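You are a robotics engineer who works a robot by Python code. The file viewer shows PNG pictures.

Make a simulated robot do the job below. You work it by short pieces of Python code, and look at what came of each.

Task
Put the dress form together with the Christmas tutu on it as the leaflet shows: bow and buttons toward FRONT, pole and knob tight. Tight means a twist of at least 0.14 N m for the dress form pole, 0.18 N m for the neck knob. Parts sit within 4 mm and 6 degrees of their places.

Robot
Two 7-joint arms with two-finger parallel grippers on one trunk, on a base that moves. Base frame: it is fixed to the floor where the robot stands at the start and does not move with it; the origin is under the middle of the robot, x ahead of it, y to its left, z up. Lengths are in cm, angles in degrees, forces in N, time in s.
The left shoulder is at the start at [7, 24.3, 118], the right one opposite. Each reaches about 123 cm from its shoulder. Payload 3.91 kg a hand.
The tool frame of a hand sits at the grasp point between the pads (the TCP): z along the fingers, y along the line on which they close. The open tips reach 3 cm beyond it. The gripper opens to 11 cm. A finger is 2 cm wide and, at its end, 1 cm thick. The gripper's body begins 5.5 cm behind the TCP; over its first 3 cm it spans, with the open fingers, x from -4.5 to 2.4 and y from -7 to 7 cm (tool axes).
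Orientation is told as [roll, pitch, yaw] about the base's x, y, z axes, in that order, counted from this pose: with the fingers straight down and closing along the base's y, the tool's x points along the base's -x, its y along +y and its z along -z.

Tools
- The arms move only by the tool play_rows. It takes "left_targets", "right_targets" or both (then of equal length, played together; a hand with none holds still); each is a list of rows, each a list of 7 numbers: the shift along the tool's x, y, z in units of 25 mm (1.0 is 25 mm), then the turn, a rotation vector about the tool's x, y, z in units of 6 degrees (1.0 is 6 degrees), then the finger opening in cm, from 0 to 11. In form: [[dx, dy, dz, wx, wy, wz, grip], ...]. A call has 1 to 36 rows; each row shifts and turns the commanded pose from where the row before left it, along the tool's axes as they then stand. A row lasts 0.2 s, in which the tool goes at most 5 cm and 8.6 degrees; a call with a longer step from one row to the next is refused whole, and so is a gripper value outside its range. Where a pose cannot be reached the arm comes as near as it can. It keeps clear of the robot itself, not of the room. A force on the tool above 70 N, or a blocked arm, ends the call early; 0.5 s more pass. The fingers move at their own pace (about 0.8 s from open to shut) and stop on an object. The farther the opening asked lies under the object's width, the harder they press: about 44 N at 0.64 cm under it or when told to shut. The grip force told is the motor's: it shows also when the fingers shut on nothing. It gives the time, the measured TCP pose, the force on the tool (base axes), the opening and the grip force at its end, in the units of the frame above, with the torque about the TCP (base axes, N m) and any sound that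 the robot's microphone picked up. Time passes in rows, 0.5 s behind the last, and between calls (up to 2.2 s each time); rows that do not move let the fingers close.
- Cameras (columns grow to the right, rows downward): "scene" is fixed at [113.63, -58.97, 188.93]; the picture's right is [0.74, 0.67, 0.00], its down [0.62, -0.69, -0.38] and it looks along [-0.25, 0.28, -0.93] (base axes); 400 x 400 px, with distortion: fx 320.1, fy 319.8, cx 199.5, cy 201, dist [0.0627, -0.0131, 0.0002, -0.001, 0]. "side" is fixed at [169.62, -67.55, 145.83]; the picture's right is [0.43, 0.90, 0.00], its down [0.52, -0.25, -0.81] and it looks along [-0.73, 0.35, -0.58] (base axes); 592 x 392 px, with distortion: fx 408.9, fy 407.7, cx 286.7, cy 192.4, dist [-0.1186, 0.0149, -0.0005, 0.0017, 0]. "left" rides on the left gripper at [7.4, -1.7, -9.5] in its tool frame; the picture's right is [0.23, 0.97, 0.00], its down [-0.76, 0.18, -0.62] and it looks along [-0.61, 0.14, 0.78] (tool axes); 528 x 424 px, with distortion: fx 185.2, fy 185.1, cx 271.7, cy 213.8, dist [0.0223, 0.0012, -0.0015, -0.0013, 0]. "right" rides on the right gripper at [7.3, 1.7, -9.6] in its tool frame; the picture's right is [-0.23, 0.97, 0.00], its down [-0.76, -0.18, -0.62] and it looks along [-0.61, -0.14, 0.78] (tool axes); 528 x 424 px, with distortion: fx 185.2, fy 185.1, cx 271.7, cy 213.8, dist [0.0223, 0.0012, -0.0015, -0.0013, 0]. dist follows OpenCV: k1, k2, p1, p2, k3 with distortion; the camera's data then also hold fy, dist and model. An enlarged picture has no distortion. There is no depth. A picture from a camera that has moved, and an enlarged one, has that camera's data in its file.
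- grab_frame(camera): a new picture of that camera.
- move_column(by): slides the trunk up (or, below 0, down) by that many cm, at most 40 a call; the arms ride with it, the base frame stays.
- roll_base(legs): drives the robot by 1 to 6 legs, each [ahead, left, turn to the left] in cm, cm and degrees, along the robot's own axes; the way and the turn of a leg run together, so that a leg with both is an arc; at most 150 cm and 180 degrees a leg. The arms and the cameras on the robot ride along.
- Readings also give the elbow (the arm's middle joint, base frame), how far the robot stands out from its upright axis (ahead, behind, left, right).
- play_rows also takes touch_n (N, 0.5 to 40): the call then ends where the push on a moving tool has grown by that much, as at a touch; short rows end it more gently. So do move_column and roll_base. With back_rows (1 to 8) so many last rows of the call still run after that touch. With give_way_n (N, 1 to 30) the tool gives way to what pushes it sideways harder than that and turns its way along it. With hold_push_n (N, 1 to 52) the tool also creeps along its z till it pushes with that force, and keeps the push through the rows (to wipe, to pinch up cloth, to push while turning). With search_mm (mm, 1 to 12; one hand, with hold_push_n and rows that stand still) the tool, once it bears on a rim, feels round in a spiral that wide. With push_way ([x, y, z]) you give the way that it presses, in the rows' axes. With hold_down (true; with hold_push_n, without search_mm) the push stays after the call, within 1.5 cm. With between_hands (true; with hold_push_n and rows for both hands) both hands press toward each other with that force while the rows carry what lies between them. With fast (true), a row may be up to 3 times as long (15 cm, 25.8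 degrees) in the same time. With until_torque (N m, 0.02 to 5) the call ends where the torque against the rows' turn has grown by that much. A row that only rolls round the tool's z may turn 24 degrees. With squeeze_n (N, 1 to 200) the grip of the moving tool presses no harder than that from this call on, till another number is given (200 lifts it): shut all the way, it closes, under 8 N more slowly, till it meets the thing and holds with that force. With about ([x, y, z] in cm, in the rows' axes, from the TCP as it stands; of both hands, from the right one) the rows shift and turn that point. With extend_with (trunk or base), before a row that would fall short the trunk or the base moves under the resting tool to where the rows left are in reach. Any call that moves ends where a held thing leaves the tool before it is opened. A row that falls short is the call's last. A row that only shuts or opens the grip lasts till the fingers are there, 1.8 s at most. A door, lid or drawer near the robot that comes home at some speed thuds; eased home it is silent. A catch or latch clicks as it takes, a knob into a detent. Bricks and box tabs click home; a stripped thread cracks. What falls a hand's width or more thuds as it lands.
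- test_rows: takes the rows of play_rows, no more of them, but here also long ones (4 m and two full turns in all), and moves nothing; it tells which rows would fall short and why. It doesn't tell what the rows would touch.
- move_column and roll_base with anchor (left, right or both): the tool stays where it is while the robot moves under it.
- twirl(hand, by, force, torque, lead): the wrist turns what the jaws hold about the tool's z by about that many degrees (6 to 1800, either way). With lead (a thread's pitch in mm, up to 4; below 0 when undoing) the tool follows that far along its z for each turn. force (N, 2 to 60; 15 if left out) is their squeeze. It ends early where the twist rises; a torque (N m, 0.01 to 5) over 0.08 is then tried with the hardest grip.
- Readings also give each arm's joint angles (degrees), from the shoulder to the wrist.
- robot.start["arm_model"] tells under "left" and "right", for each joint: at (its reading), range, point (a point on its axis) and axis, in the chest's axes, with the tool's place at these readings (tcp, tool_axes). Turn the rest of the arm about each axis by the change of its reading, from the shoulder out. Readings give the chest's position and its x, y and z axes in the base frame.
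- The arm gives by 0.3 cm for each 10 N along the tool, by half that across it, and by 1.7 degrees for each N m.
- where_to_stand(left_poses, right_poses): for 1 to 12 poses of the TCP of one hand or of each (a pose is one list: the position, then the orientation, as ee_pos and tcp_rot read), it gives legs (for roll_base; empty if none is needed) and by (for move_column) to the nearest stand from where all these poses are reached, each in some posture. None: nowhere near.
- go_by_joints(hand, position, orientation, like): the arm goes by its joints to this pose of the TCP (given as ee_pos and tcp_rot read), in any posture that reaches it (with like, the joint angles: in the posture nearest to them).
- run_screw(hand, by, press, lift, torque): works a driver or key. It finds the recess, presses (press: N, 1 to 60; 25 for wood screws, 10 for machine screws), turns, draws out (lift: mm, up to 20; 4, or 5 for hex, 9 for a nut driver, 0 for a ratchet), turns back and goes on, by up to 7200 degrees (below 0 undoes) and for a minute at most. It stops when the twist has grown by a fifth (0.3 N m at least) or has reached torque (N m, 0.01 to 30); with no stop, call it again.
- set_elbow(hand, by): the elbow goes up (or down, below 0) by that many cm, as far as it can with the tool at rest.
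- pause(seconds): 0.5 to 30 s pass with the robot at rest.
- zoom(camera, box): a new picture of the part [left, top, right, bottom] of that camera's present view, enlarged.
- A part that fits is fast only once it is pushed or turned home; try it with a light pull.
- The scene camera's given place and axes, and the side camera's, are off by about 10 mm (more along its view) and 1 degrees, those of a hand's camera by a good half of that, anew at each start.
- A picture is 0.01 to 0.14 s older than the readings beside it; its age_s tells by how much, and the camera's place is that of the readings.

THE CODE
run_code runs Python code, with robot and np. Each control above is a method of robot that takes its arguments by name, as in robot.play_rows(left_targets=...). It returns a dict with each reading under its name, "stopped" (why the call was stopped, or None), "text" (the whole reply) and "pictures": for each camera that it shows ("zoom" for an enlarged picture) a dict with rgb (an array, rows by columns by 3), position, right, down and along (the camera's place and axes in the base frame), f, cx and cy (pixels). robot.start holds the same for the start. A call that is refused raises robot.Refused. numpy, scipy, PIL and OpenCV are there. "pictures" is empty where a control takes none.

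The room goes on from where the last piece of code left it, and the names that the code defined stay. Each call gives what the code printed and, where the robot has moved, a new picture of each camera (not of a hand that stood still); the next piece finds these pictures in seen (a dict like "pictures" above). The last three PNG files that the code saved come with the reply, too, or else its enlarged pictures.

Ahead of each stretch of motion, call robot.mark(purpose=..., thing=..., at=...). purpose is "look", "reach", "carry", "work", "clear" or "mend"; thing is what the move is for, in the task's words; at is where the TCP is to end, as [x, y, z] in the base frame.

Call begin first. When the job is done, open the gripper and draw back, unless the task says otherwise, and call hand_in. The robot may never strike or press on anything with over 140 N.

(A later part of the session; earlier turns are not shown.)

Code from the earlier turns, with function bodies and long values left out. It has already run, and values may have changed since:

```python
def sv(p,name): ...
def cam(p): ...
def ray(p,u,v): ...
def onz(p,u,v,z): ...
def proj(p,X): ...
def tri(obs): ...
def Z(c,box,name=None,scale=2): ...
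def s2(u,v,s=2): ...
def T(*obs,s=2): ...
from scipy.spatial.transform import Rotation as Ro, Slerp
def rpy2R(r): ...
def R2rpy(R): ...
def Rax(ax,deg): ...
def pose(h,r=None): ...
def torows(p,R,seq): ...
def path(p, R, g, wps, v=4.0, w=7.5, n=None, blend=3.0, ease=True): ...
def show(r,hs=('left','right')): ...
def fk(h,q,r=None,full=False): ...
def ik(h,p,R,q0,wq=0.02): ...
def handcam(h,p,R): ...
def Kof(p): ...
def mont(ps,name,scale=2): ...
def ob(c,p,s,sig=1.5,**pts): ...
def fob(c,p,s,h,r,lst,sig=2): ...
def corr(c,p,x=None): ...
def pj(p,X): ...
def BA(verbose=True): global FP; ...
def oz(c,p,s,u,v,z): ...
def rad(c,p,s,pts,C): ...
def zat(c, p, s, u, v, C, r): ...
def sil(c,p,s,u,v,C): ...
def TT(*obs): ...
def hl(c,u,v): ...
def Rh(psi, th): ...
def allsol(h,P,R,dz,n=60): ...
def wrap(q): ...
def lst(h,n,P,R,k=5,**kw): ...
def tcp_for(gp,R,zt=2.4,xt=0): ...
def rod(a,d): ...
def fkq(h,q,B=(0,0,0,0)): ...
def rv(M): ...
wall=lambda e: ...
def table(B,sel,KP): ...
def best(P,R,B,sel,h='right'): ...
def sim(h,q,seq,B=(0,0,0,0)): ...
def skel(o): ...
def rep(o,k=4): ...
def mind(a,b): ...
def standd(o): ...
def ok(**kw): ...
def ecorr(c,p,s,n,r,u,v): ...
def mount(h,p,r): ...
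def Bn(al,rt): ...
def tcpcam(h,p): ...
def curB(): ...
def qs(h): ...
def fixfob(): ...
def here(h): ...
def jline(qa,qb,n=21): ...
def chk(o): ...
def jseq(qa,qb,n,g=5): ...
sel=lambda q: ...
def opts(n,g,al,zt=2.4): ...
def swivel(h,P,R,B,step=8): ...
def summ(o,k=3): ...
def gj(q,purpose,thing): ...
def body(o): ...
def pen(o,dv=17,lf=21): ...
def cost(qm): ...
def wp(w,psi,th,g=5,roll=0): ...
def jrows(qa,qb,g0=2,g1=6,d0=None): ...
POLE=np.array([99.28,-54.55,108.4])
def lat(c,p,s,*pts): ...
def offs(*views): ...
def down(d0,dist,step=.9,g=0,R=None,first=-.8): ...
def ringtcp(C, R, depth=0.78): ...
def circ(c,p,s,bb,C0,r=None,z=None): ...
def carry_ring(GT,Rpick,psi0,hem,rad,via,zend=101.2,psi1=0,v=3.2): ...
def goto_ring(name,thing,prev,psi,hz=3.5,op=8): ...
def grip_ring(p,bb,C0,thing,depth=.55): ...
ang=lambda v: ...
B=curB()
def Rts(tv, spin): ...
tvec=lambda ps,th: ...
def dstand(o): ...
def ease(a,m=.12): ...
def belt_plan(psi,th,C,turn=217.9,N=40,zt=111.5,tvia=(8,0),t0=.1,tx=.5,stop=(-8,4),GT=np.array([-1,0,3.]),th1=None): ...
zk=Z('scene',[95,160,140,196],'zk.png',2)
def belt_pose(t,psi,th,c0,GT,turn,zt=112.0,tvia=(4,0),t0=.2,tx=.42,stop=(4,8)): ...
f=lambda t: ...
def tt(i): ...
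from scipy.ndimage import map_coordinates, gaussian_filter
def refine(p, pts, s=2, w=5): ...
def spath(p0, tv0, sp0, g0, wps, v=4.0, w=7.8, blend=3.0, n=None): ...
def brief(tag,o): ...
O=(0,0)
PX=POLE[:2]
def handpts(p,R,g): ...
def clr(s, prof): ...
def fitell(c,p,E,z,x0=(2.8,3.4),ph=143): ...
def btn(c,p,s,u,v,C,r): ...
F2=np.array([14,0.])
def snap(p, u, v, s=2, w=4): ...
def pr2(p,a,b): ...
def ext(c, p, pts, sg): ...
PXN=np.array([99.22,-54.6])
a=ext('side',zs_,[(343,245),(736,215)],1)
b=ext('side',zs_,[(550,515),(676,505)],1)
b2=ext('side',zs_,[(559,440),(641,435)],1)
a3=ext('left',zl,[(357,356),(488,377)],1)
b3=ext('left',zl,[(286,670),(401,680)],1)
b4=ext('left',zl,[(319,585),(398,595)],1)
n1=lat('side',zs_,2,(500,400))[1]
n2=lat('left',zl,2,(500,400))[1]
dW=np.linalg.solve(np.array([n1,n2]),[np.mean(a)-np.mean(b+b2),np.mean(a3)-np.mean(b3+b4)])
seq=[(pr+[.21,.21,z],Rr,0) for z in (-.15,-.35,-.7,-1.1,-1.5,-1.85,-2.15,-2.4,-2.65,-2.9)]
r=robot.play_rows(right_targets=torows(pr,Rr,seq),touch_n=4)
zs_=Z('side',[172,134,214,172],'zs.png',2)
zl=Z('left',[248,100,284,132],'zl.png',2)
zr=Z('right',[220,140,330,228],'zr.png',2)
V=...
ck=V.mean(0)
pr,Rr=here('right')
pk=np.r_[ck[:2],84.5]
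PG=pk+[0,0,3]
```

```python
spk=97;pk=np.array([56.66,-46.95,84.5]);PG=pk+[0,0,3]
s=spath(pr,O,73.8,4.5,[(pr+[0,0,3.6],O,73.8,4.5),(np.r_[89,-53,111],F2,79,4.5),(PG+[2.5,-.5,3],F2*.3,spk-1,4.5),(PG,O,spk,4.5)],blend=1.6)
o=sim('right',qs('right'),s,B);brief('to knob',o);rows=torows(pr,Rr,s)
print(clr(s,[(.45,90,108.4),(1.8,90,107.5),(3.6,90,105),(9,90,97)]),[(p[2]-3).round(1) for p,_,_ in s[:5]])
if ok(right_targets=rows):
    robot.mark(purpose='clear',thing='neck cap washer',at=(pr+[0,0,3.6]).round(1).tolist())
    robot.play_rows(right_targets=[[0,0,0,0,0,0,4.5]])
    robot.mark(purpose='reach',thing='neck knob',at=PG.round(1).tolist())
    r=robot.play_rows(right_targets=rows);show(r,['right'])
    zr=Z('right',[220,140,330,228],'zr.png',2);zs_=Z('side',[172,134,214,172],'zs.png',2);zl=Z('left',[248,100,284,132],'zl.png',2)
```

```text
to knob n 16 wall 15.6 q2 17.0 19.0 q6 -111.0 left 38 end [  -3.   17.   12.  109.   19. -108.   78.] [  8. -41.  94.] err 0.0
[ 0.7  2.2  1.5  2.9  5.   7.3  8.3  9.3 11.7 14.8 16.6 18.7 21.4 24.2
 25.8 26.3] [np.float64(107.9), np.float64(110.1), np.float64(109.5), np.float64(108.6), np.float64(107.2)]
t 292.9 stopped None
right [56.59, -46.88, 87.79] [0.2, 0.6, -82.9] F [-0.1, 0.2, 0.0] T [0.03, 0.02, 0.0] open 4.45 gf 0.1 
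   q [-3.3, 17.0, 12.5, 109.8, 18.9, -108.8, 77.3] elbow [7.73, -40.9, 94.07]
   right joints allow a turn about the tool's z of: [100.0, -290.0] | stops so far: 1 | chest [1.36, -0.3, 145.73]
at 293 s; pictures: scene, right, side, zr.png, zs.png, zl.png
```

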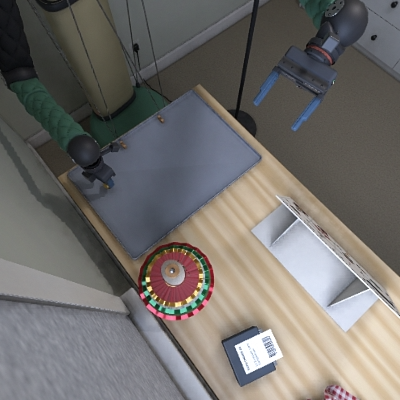

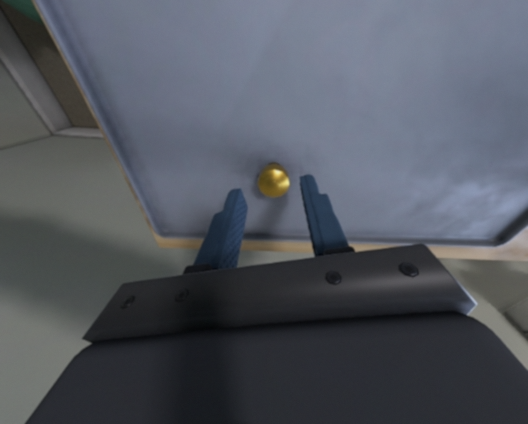

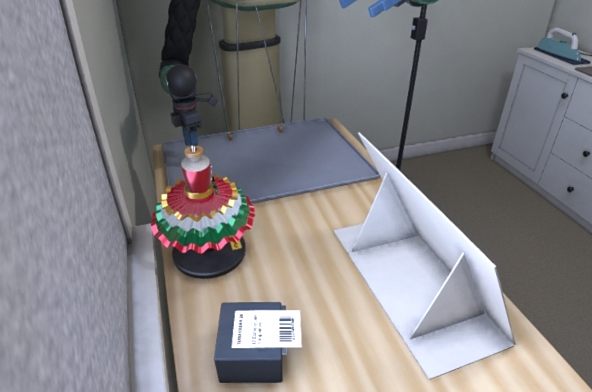

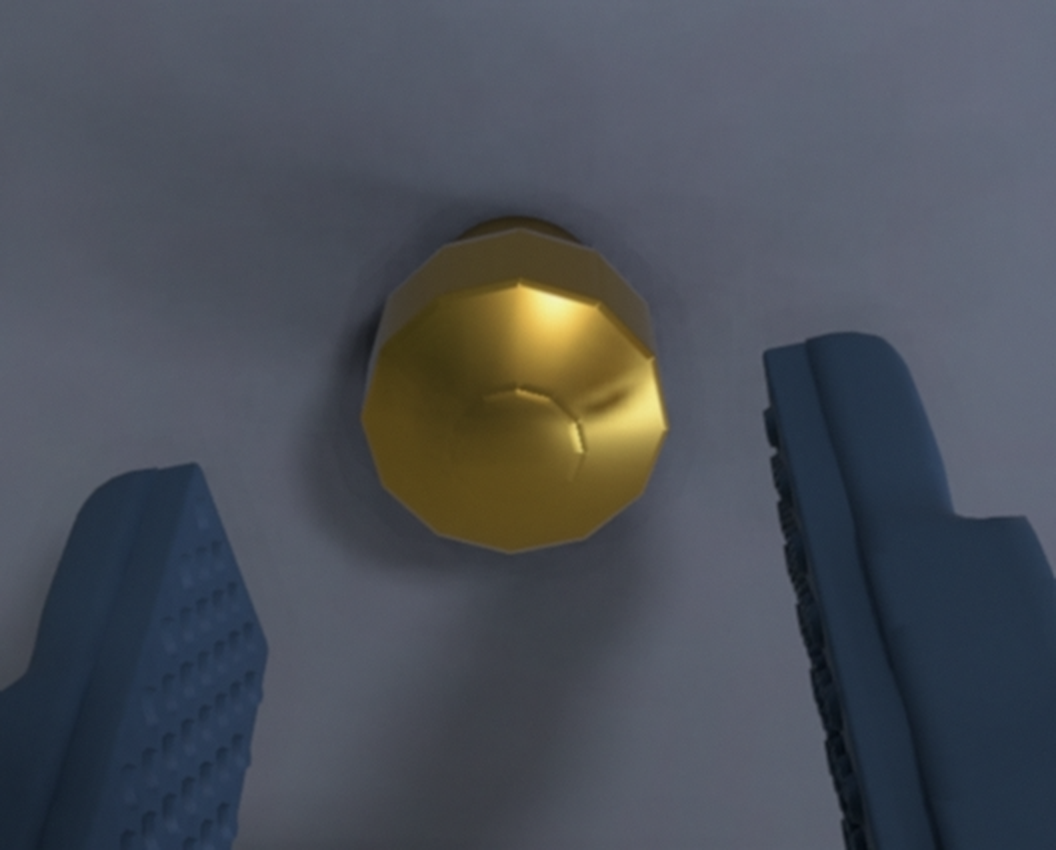

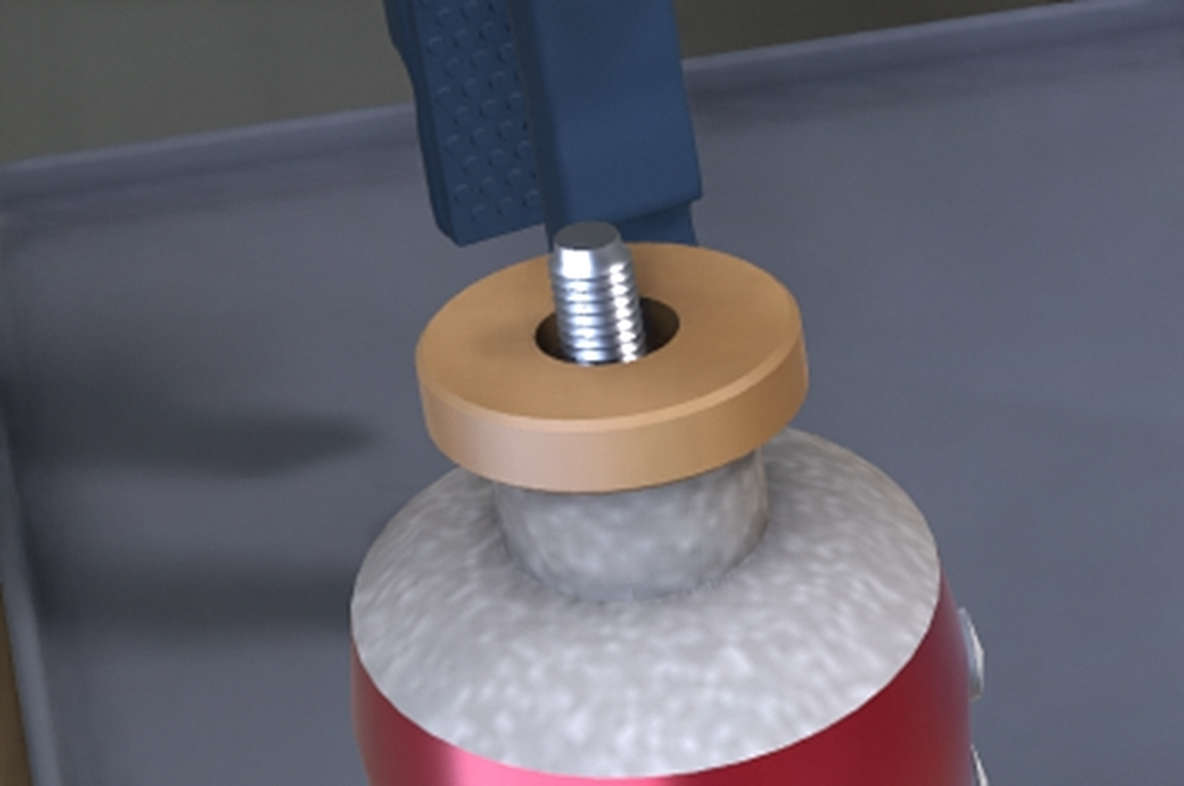

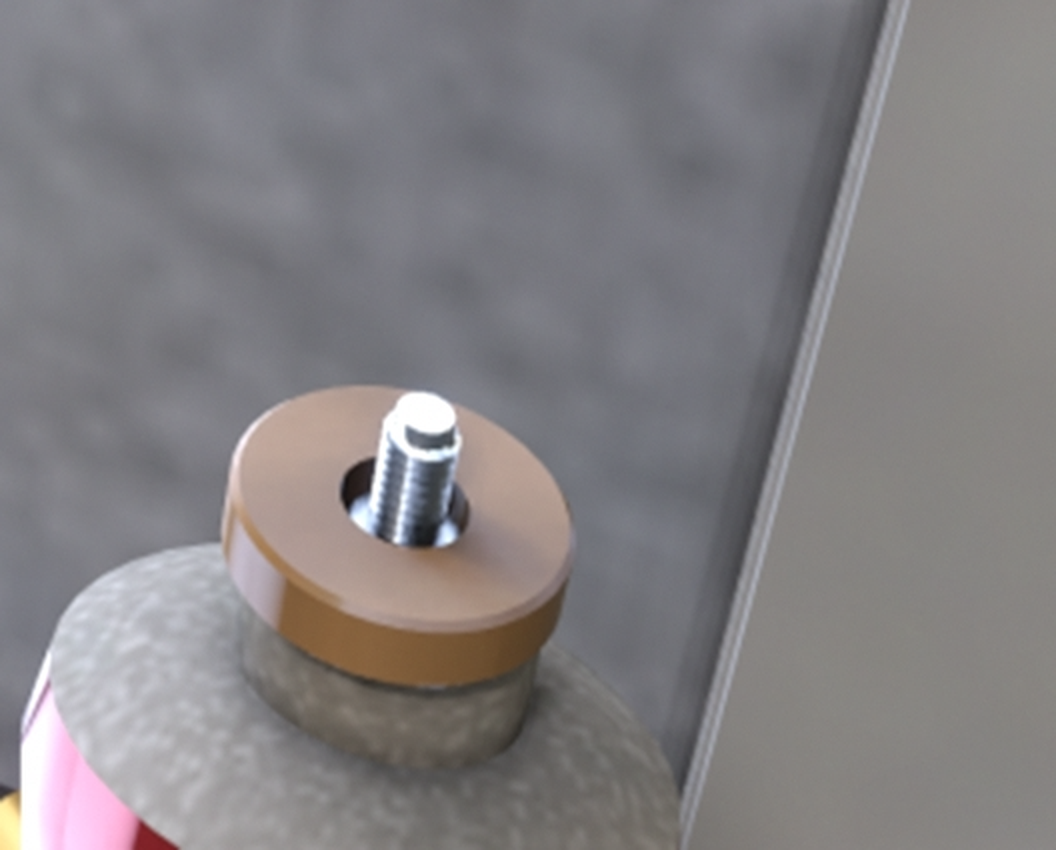

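```python
pc,Rc=tcpcam('right',zr)
UV=((519,282),(598,304),(654,357),(667,429),(643,495),(585,539),(510,553),(436,536),(381,486),(362,417),(380,350),(439,297))
for z in(82.7,82.9,83.1):
    V=np.array([oz('right',zr,2,u,v,z) for u,v in UV]);ck=V.mean(0);print(ck.round(2),np.linalg.norm(V-ck,axis=1).mean().round(3),np.mean([ang(v-ck)%30 for v in V]).round(1))
print(pc,'washer top',zat('side',zs_,2,600,428,POLE+[-.05,.1,0],1.78),'bottom',zat('side',zs_,2,606,492,POLE+[-.05,.1,0],1.78),'tip',zat('side',zs_,2,588,249,POLE+[-.05,.1,0],.3))
im=np.asarray(zs_['rgb']).astype(float).mean(2);ys=np.arange(275,360,1.);xs=585+(ys-275)*.1
v=np.mean([map_coordinates(im,[(ys+.5)/2-.5,(xs+k+.5)/2-.5],order=1) for k in(-8,-4,0,4,8)],0);v-=gaussian_filter(v,8)
per=np.arange(8,20,.1);A=[abs((v*np.exp(2j*np.pi*ys/p_)).sum()) for p_ in per];p_=per[np.argmax(A)]
print(p_,(zat('side',zs_,2,585,275,POLE+[-.05,.1,0],.4)-zat('side',zs_,2,593,355,POLE+[-.05,.1,0],.4))/80*p_)
zc=Z('scene',[92,168,122,198],'zc.png',2)
```

```text
[ 56.72 -47.22  82.7 ] 1.435 22.6
[ 56.73 -47.11  82.9 ] 1.416 22.6
[ 56.74 -47.    83.1 ] 1.396 22.6
[ 56.6491087  -46.8949951   87.74818145] washer top 107.24 bottom 106.56 tip 108.34
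11.499999999999988 0.12362499999999978
at 293 s; pictures: zc.png
```

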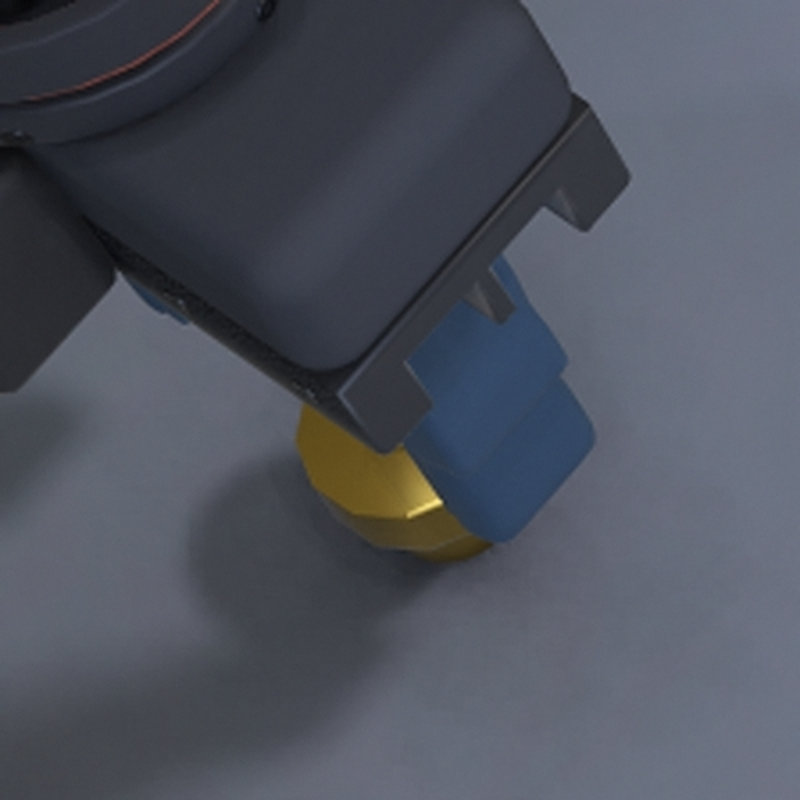

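```python
Rg=Rh(97.5,0);tg=np.array([56.74,-47.02,84.6]);d=tg-pc
zs=[.22,.5,.75,.92,1];sl=Slerp([0,1],Ro.from_matrix([Rc,Rg]))
seq=[(pc+[d[0]*min(1,2*z),d[1]*min(1,2*z),d[2]*z],sl(min(1,2*z)).as_matrix(),4.5-.8*min(1,1.5*z)) for z in zs]
robot.mark(purpose='reach',thing='neck knob',at=tg.round(1).tolist())
r=robot.play_rows(right_targets=torows(pc,Rc,seq),touch_n=3);show(r,['right'])
zr=Z('right',[220,140,330,228],'zr.png',2)
```

```text
t 294.8 stopped None
right [56.62, -47.16, 84.6] [0.0, -0.2, -82.3] F [-0.7, -0.4, 0.0] T [0.0, -0.01, -0.01] open 3.8 gf 0.0 
   q [-3.9, 16.9, 11.5, 107.0, 17.6, -105.3, 76.4] elbow [7.33, -40.71, 93.94]
   right joints allow a turn about the tool's z of: [100.0, -290.0] | stops so far: 1 | chest [1.35, -0.28, 145.73]
at 295 s; pictures: scene, right, side, zr.png
```

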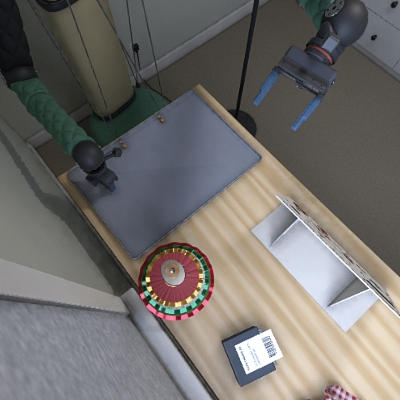

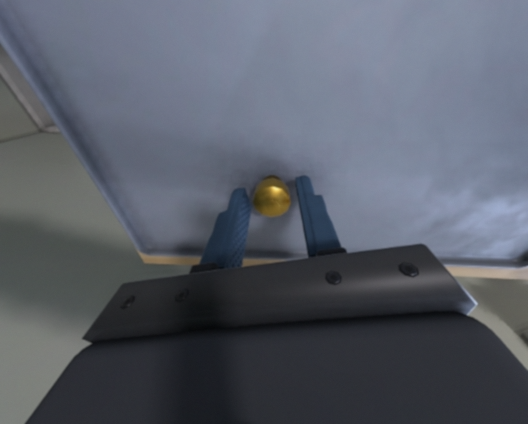

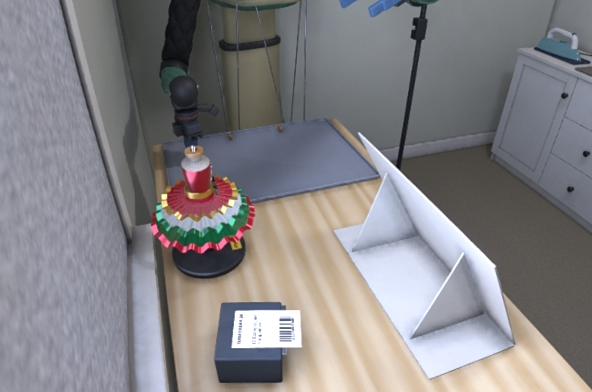

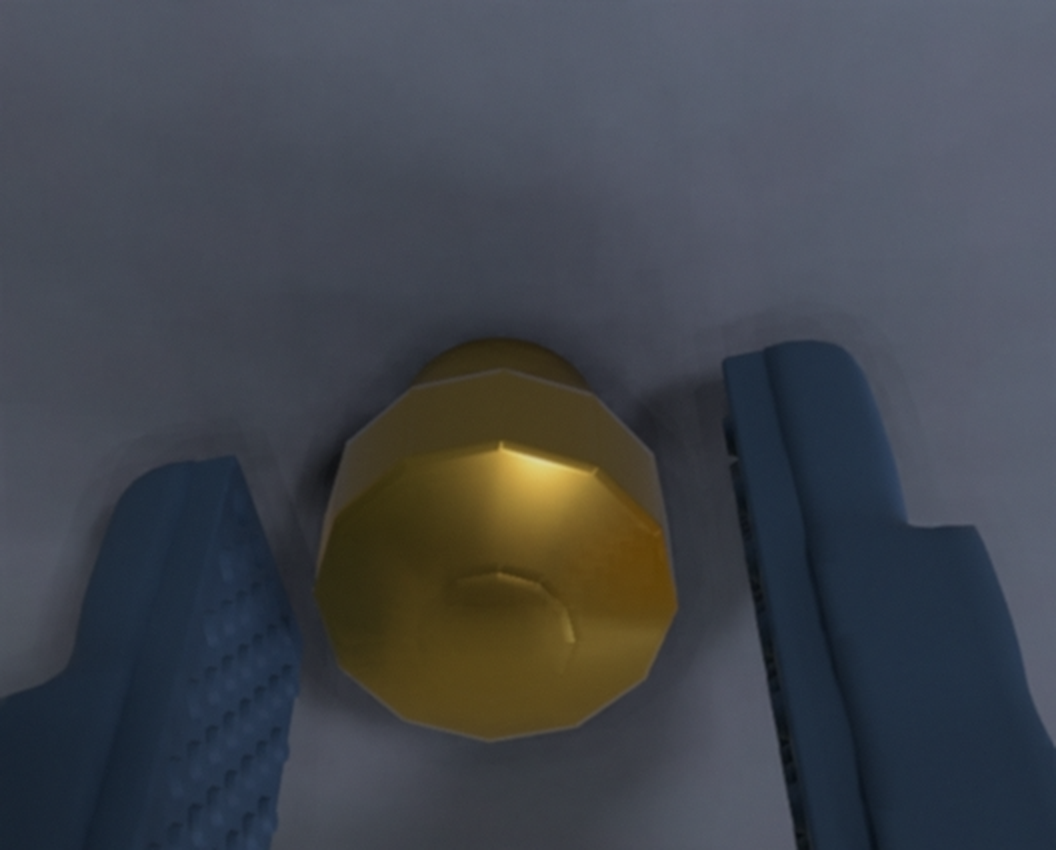

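```python
def knobfit(p,UV,r=1.395):
    pc,Rc=tcpcam('right',p);best=None
    for z in np.arange(pc[2]-3,pc[2]+1,.02):
        V=np.array([oz('right',p,2,u,v,z) for u,v in UV]);ck=V.mean(0);e=abs(np.linalg.norm(V-ck,axis=1).mean()-r)
        if best is None or e<best[0]:best=(e,ck)
    return best[1].round(2),(Rc.T@(best[1]-pc)).round(2)
UV=((501,444),(595,469),(663,532),(677,608),(648,678),(579,727),(492,741),(406,720),(340,667),(315,593),(336,516),(407,461))
ck,GK=knobfit(zr,UV);print(ck,GK)
if abs(GK[0])<.13 and abs(GK[1])<.25:
    r=robot.play_rows(right_targets=[[0]*7],squeeze_n=20);show(r,['right'])
    zr=Z('right',[220,140,330,228],'zr.png',2)
```

```text
[ 56.69 -46.96  82.96] [ 0.02 -0.01  1.58]
t 296.1 stopped None
right [56.63, -47.19, 84.61] [-0.1, -0.3, -82.3] F [-0.4, 0.1, 0.1] T [-0.01, 0.0, -0.03] open 2.71 gf 17.0 
   q [-3.8, 16.9, 11.5, 107.0, 17.6, -105.3, 76.4] elbow [7.12, -40.66, 94.2]
   right joints allow a turn about the tool's z of: [100.0, -290.0] | stops so far: 1 | chest [1.35, -0.28, 145.73]
at 296 s; pictures: scene, right, side, zr.png
```

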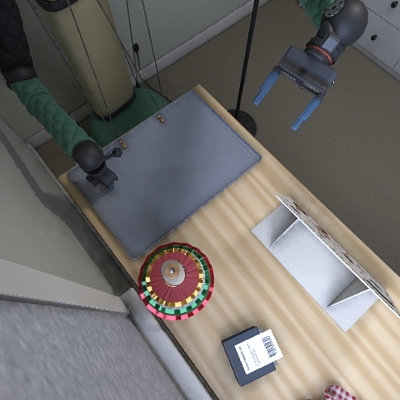

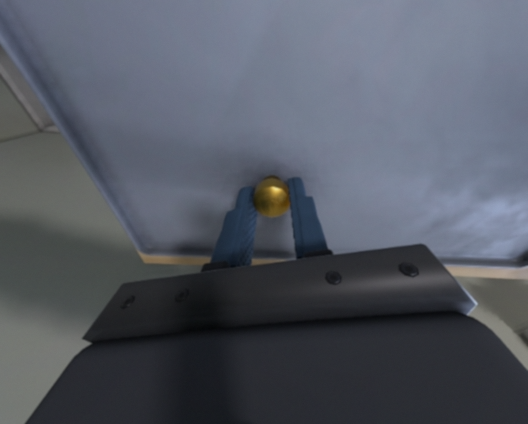

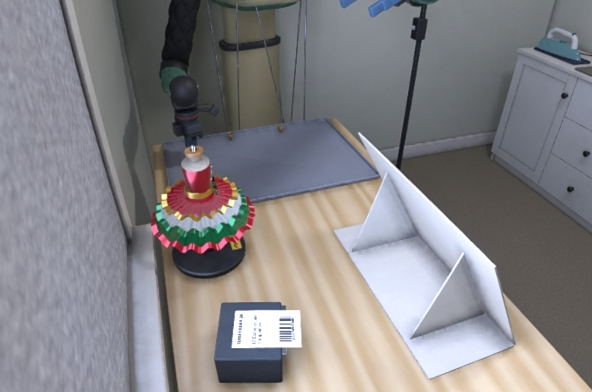

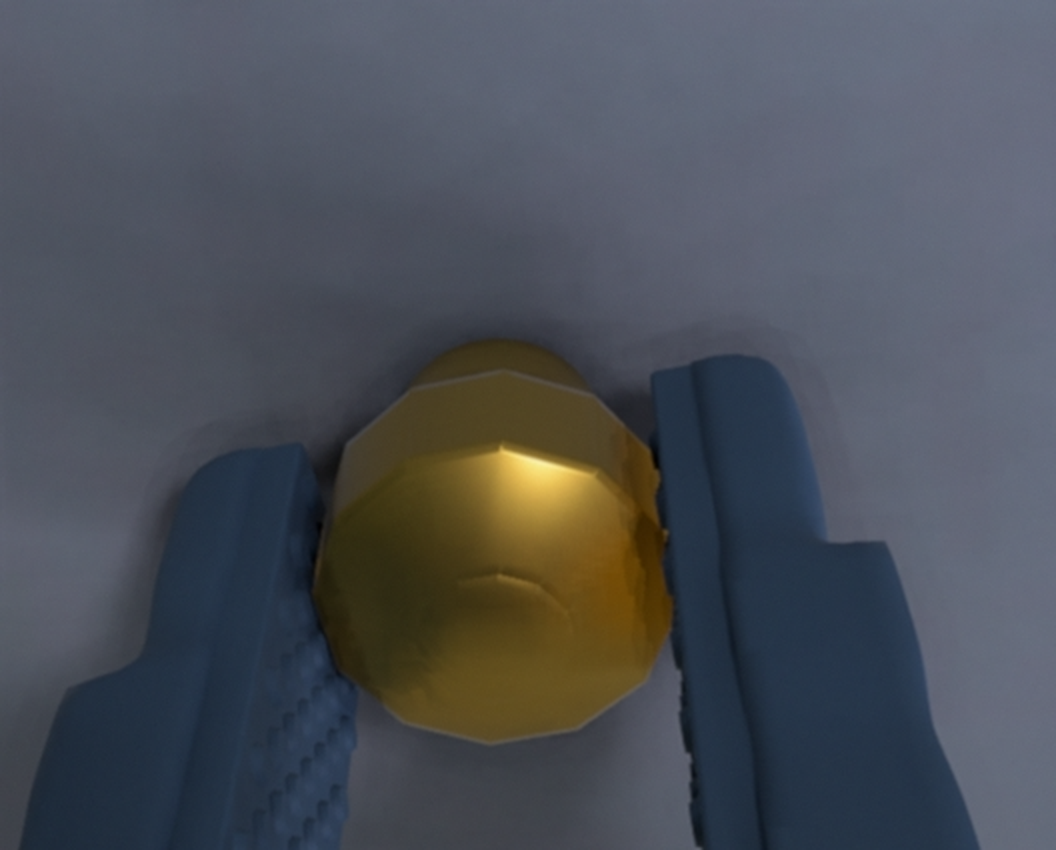

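```python
pr,Rr=here('right');spe=178;Pe=np.r_[99.25,-54.56,113.25]
s=spath(pr,O,97.7,0,[(pr+[.3,0,3],F2*.2,98,0),(np.r_[82,-49.5,107],F2*.9,122,0),(np.r_[94,-52.5,114.5],F2*.4,spe-28,0),(Pe+[-.7,.3,.7],O,spe-5,0),(Pe,O,spe,0)],blend=2.5)
o=sim('right',qs('right'),s,B);brief('knob in',o);rows=torows(pr,Rr,s)
print([(round(float(np.linalg.norm((p+R@[0,0,4.3])[:2]-PX)),1),round(float((p+R@[0,0,4.3])[2]),1)) for p,R,g in s])
if ok(right_targets=rows):
    robot.mark(purpose='carry',thing='neck knob',at=(Pe-[0,0,.9]).round(1).tolist())
    r=robot.play_rows(right_targets=rows);show(r,['right'])
    zr=Z('right',[220,140,330,228],'zr.png',2);zs_=Z('side',[170,124,212,162],'zs.png',2);zl=Z('left',[251,94,287,126],'zl.png',2)
```

```text
knob in n 19 wall 12.6 q2 17.0 30.0 q6 -109.0 left 38 end [  58.   29.  -21.   52.   34. -104.   -2.] [ 50. -49. 123.] err 0.0
[(43.1, 81.2), (41.9, 83.6), (39.1, 86.1), (36.0, 88.4), (32.9, 90.7), (29.9, 93.0), (26.8, 95.4), (23.8, 97.7), (20.7, 100.0), (17.7, 102.3), (14.7, 104.3), (11.6, 106.2), (8.6, 108.1), (5.8, 109.7), (4.0, 110.1), (2.6, 109.9), (1.3, 109.7), (0.3, 109.2), (0.0, 109.0)]
t 300.3 stopped None
right [99.24, -54.64, 113.35] [0.2, 0.2, -1.9] F [0.7, -0.4, -0.2] T [-0.02, -0.03, 0.0] open 2.71 gf 17.0 
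   q [57.2, 29.2, -19.7, 53.3, 33.7, -105.9, -1.4] elbow [49.07, -49.45, 122.76]
   right joints allow a turn about the tool's z of: [190.0, -180.0] | stops so far: 1 | chest [1.76, -0.45, 145.6]
at 300 s; pictures: scene, right, side, zr.png, zs.png, zl.png
```

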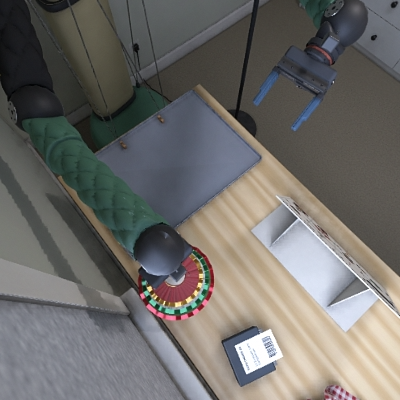

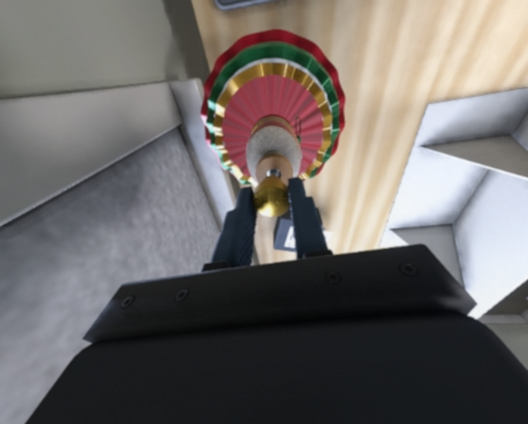

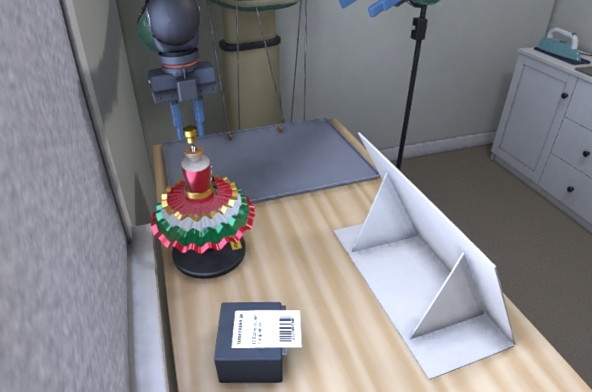

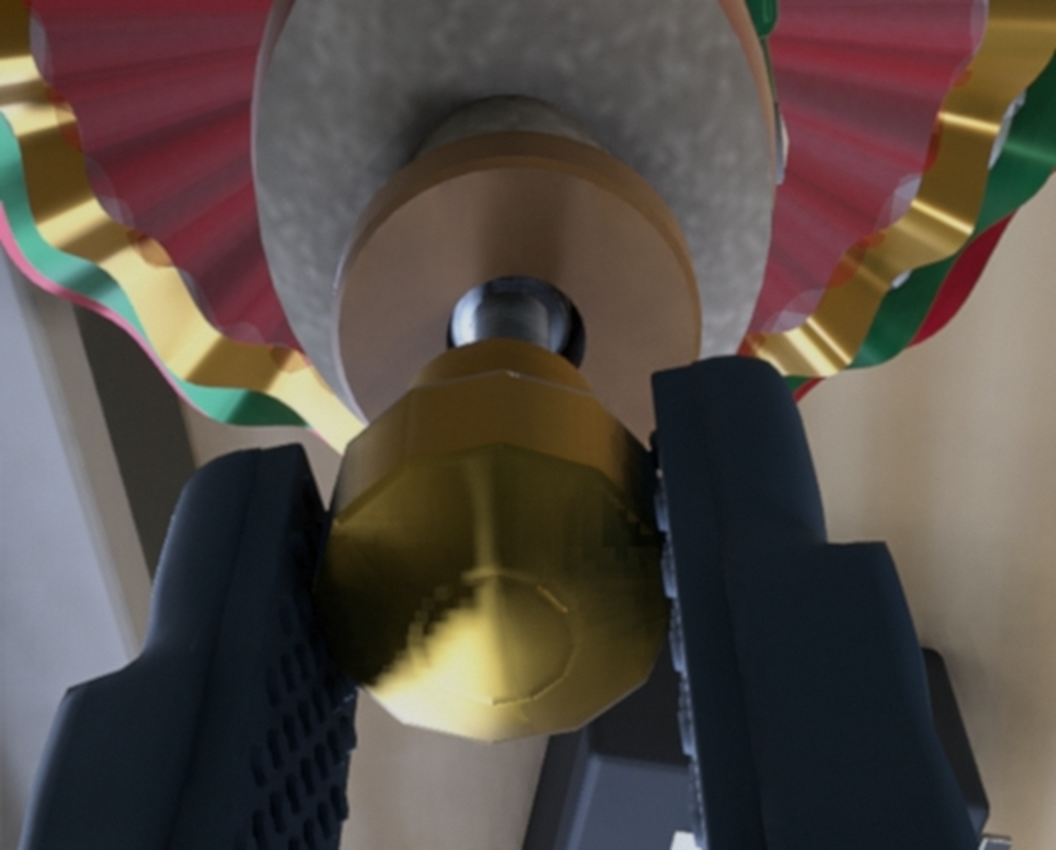

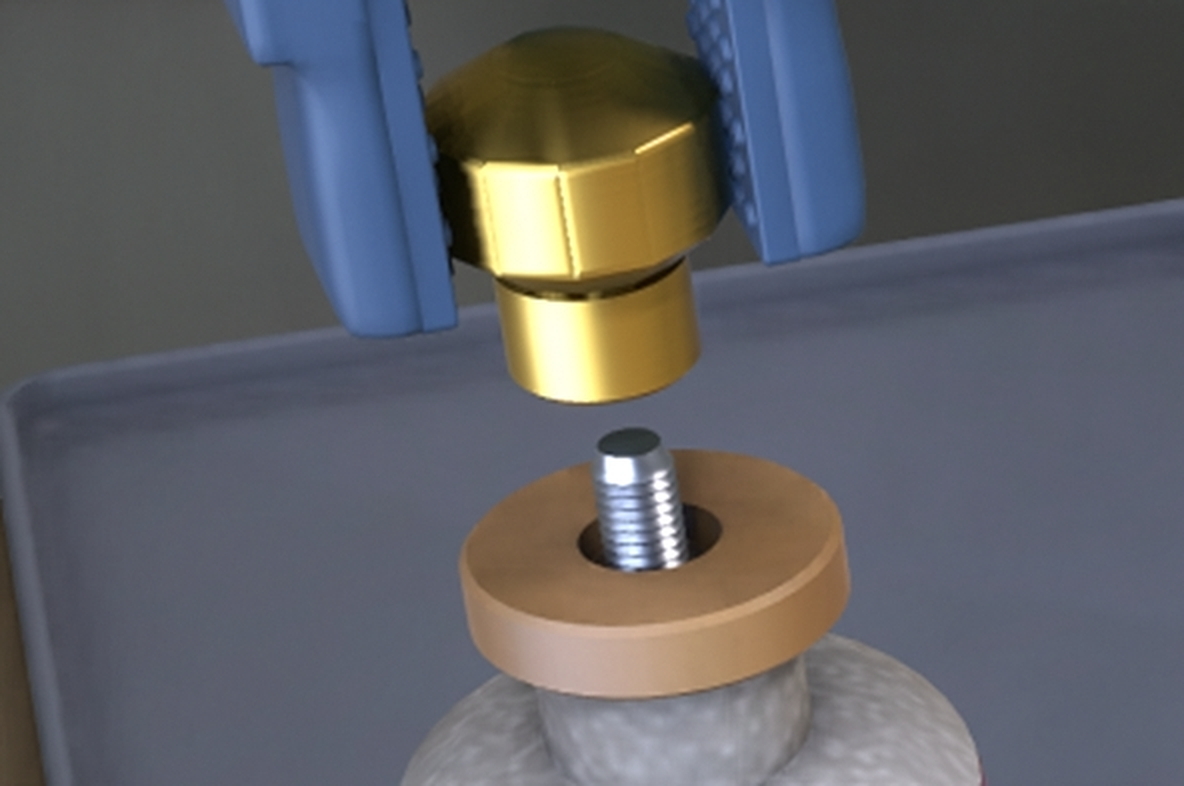

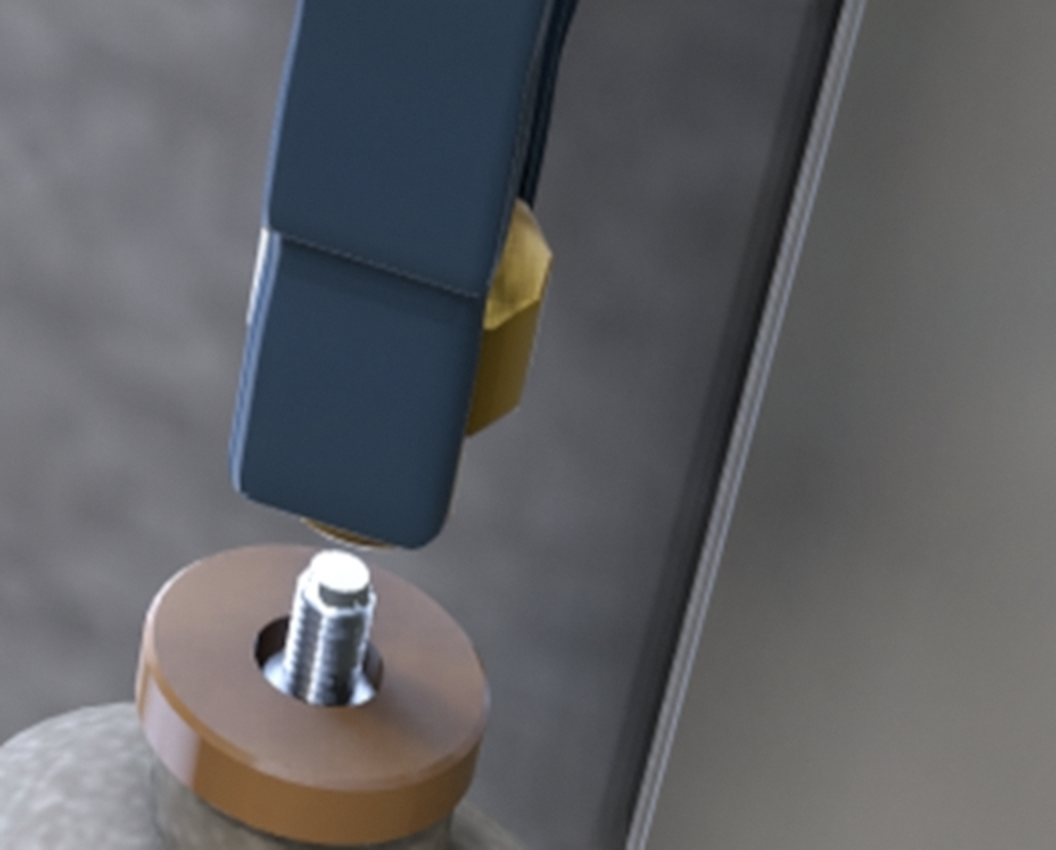

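```python
a=ext('side',zs_,[(504,335),(697,325)],1);b=ext('side',zs_,[(597,490),(679,485)],1);print(a,b)
a3=ext('left',zl,[(546,285),(524,390)],1);f3=ext('left',zl,[(243,400),(472,400),(270,215),(503,240)],1);b3=ext('left',zl,[(295,612),(372,618),(286,665),(365,665)],1);print(a3,f3,b3)
pc,Rc=tcpcam('right',zr);ckn=pc+Rc@[0,0,4.3];print('knob bottom by pose',ckn)
cw,e=circ('right',zr,2,[447,277,585,None],np.r_[PXN,107.3],z=107.33);print('washer hole',cw,e)
cw,e=circ('right',zr,2,[334,None,702,None],np.r_[PXN,107.3],z=107.3);print(lat('right',zr,2,(478,325),(547,328)),lat('right',zr,2,(413,385),(590,390)))
print('stud tip',TT(('side',zs_,2,629,442),('left',zl,2,340,570)),'dome',oz('side',zs_,2,567,57,112.15))
```

```text
[0.95, -0.84] [0.27, -0.44]
[-1.31, -1.34] [1.22, -0.89, 1.32, -0.9] [0.36, -0.34, 0.36, -0.33]
knob bottom by pose [ 99.43721884 -54.66793508 109.11860539]
washer hole [ 99.511 -54.566   0.669] 0.0
(np.float64(0.008859328062399252), array([0.25691374, 0.96643434])) (np.float64(-0.08641666233776613), array([0.25691374, 0.96643434]))
stud tip (array([ 99.33, -54.5 , 108.37]), [0.01, 0.01]) dome [ 98.84446816 -54.41719671 112.15      ]
at 300 s; pictures: none, as the robot has not moved
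```

```python
pr,Rr=pose('right');seq=[(pr+[-.01,.125,z],Rr,0) for z in (-.12,-.3,-.5,-.7,-.85,-1.0,-1.15,-1.3,-1.45,-1.6)]
r=robot.play_rows(right_targets=torows(pr,Rr,seq),touch_n=3.5);show(r,['right'])
zr=Z('right',[220,140,330,228],'zr.png',2);zs_=Z('side',[170,124,212,162],'zs.png',2);zl=Z('left',[251,94,287,126],'zl.png',2)
```

```text
t 302.2 stopped stopped in row 7 (right hand): the force on the tool changed by as much as was asked; the commanded pose now lies on the row's line, as far along as the tool got
right [99.21, -54.56, 112.42] [0.1, 0.2, -2.0] F [0.3, -1.3, -0.2] T [-0.05, -0.02, 0.0] open 2.71 gf 17.7 
   q [56.6, 29.0, -19.6, 53.4, 33.5, -105.3, -1.3] elbow [49.06, -49.21, 122.44]
   right joints allow a turn about the tool's z of: [190.0, -180.0] | stops so far: 1 | stopped in row 7 (right hand): the force on the tool changed by as much as was asked; the commanded pose now lies on the row's line, as far along as the tool got | chest [1.77, -0.45, 145.6]
at 302 s; pictures: scene, right, side, zr.png, zs.png, zl.png
```

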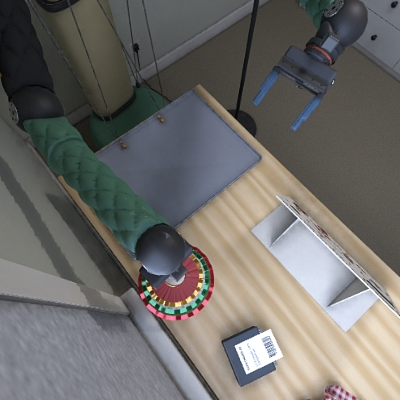

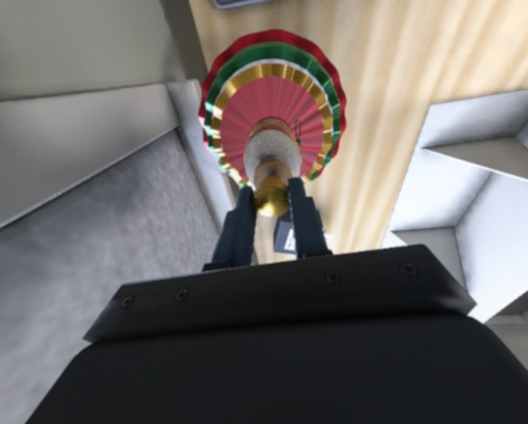

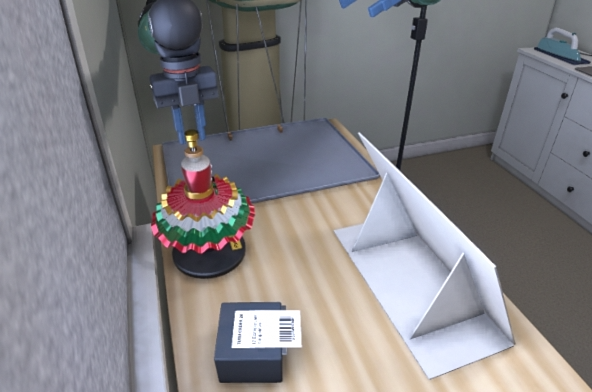

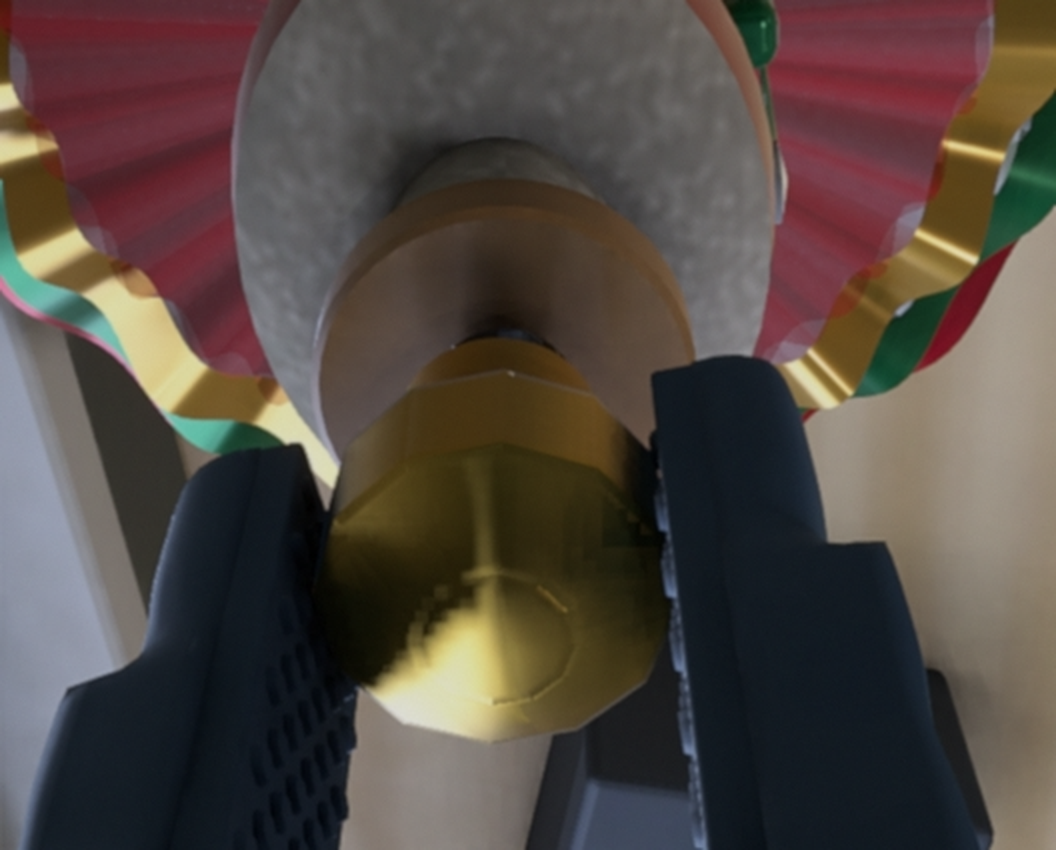

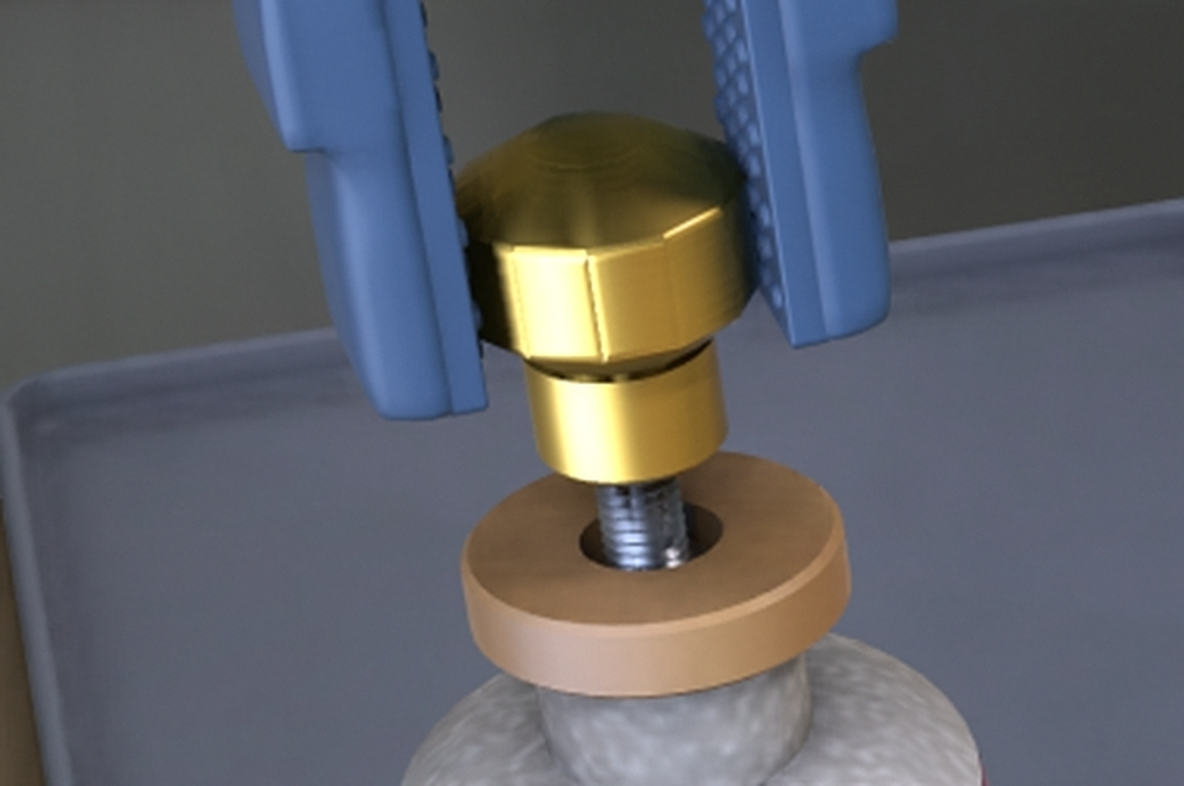

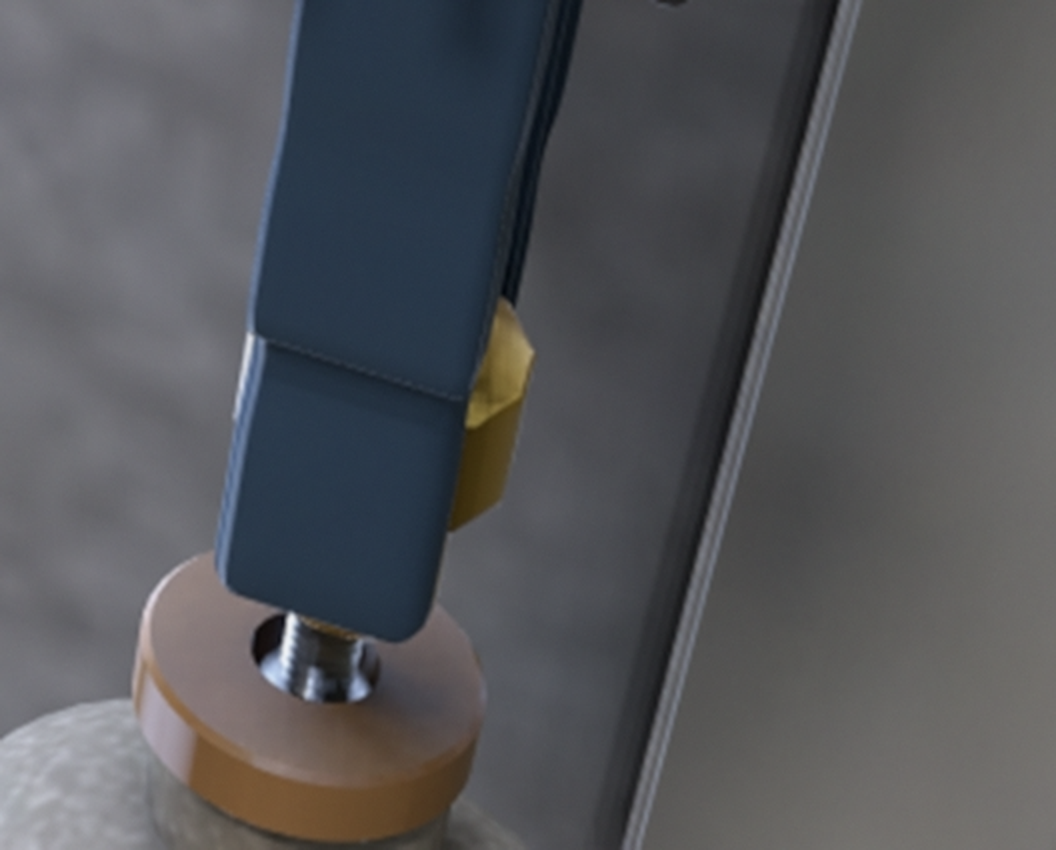

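```python
print(ext('side',zs_,[(533,410),(724,400),(601,520),(684,515)],1),zat('side',zs_,2,630,484,POLE+[0,.05,0],.9))
rows=[[0,0,0,0,0,w,0] for w in (0,0,1,2,2.5,2.5,2.5,2.5,2.5,2.5,2.5,2.5,2.5,1.5,.5)]
robot.mark(purpose='work',thing='neck knob',at=[99.2,-54.6,111.6])
r=robot.play_rows(right_targets=rows,hold_push_n=5,until_torque=.13);show(r,['right'])
zr=Z('right',[220,140,330,228],'zr.png',2);zs_=Z('side',[170,124,212,162],'zs.png',2);zl=Z('left',[251,94,287,126],'zl.png',2)
```

```text
[0.8, -0.98, 0.33, -0.46] 108.39
t 305.6 stopped None
right [99.12, -54.58, 112.02] [0.1, -0.3, -166.9] F [-3.3, -3.0, 3.3] T [-0.07, -0.03, 0.01] open 2.71 gf 17.0 
   q [55.4, 15.3, 10.1, 52.6, 0.1, -109.1, 148.7] elbow [51.89, -38.77, 119.16]
   right joints allow a turn about the tool's z of: [30.0, -340.0] | stops so far: 1 | chest [1.69, -0.3, 145.57]
at 306 s; pictures: scene, right, side, zr.png, zs.png, zl.png
```

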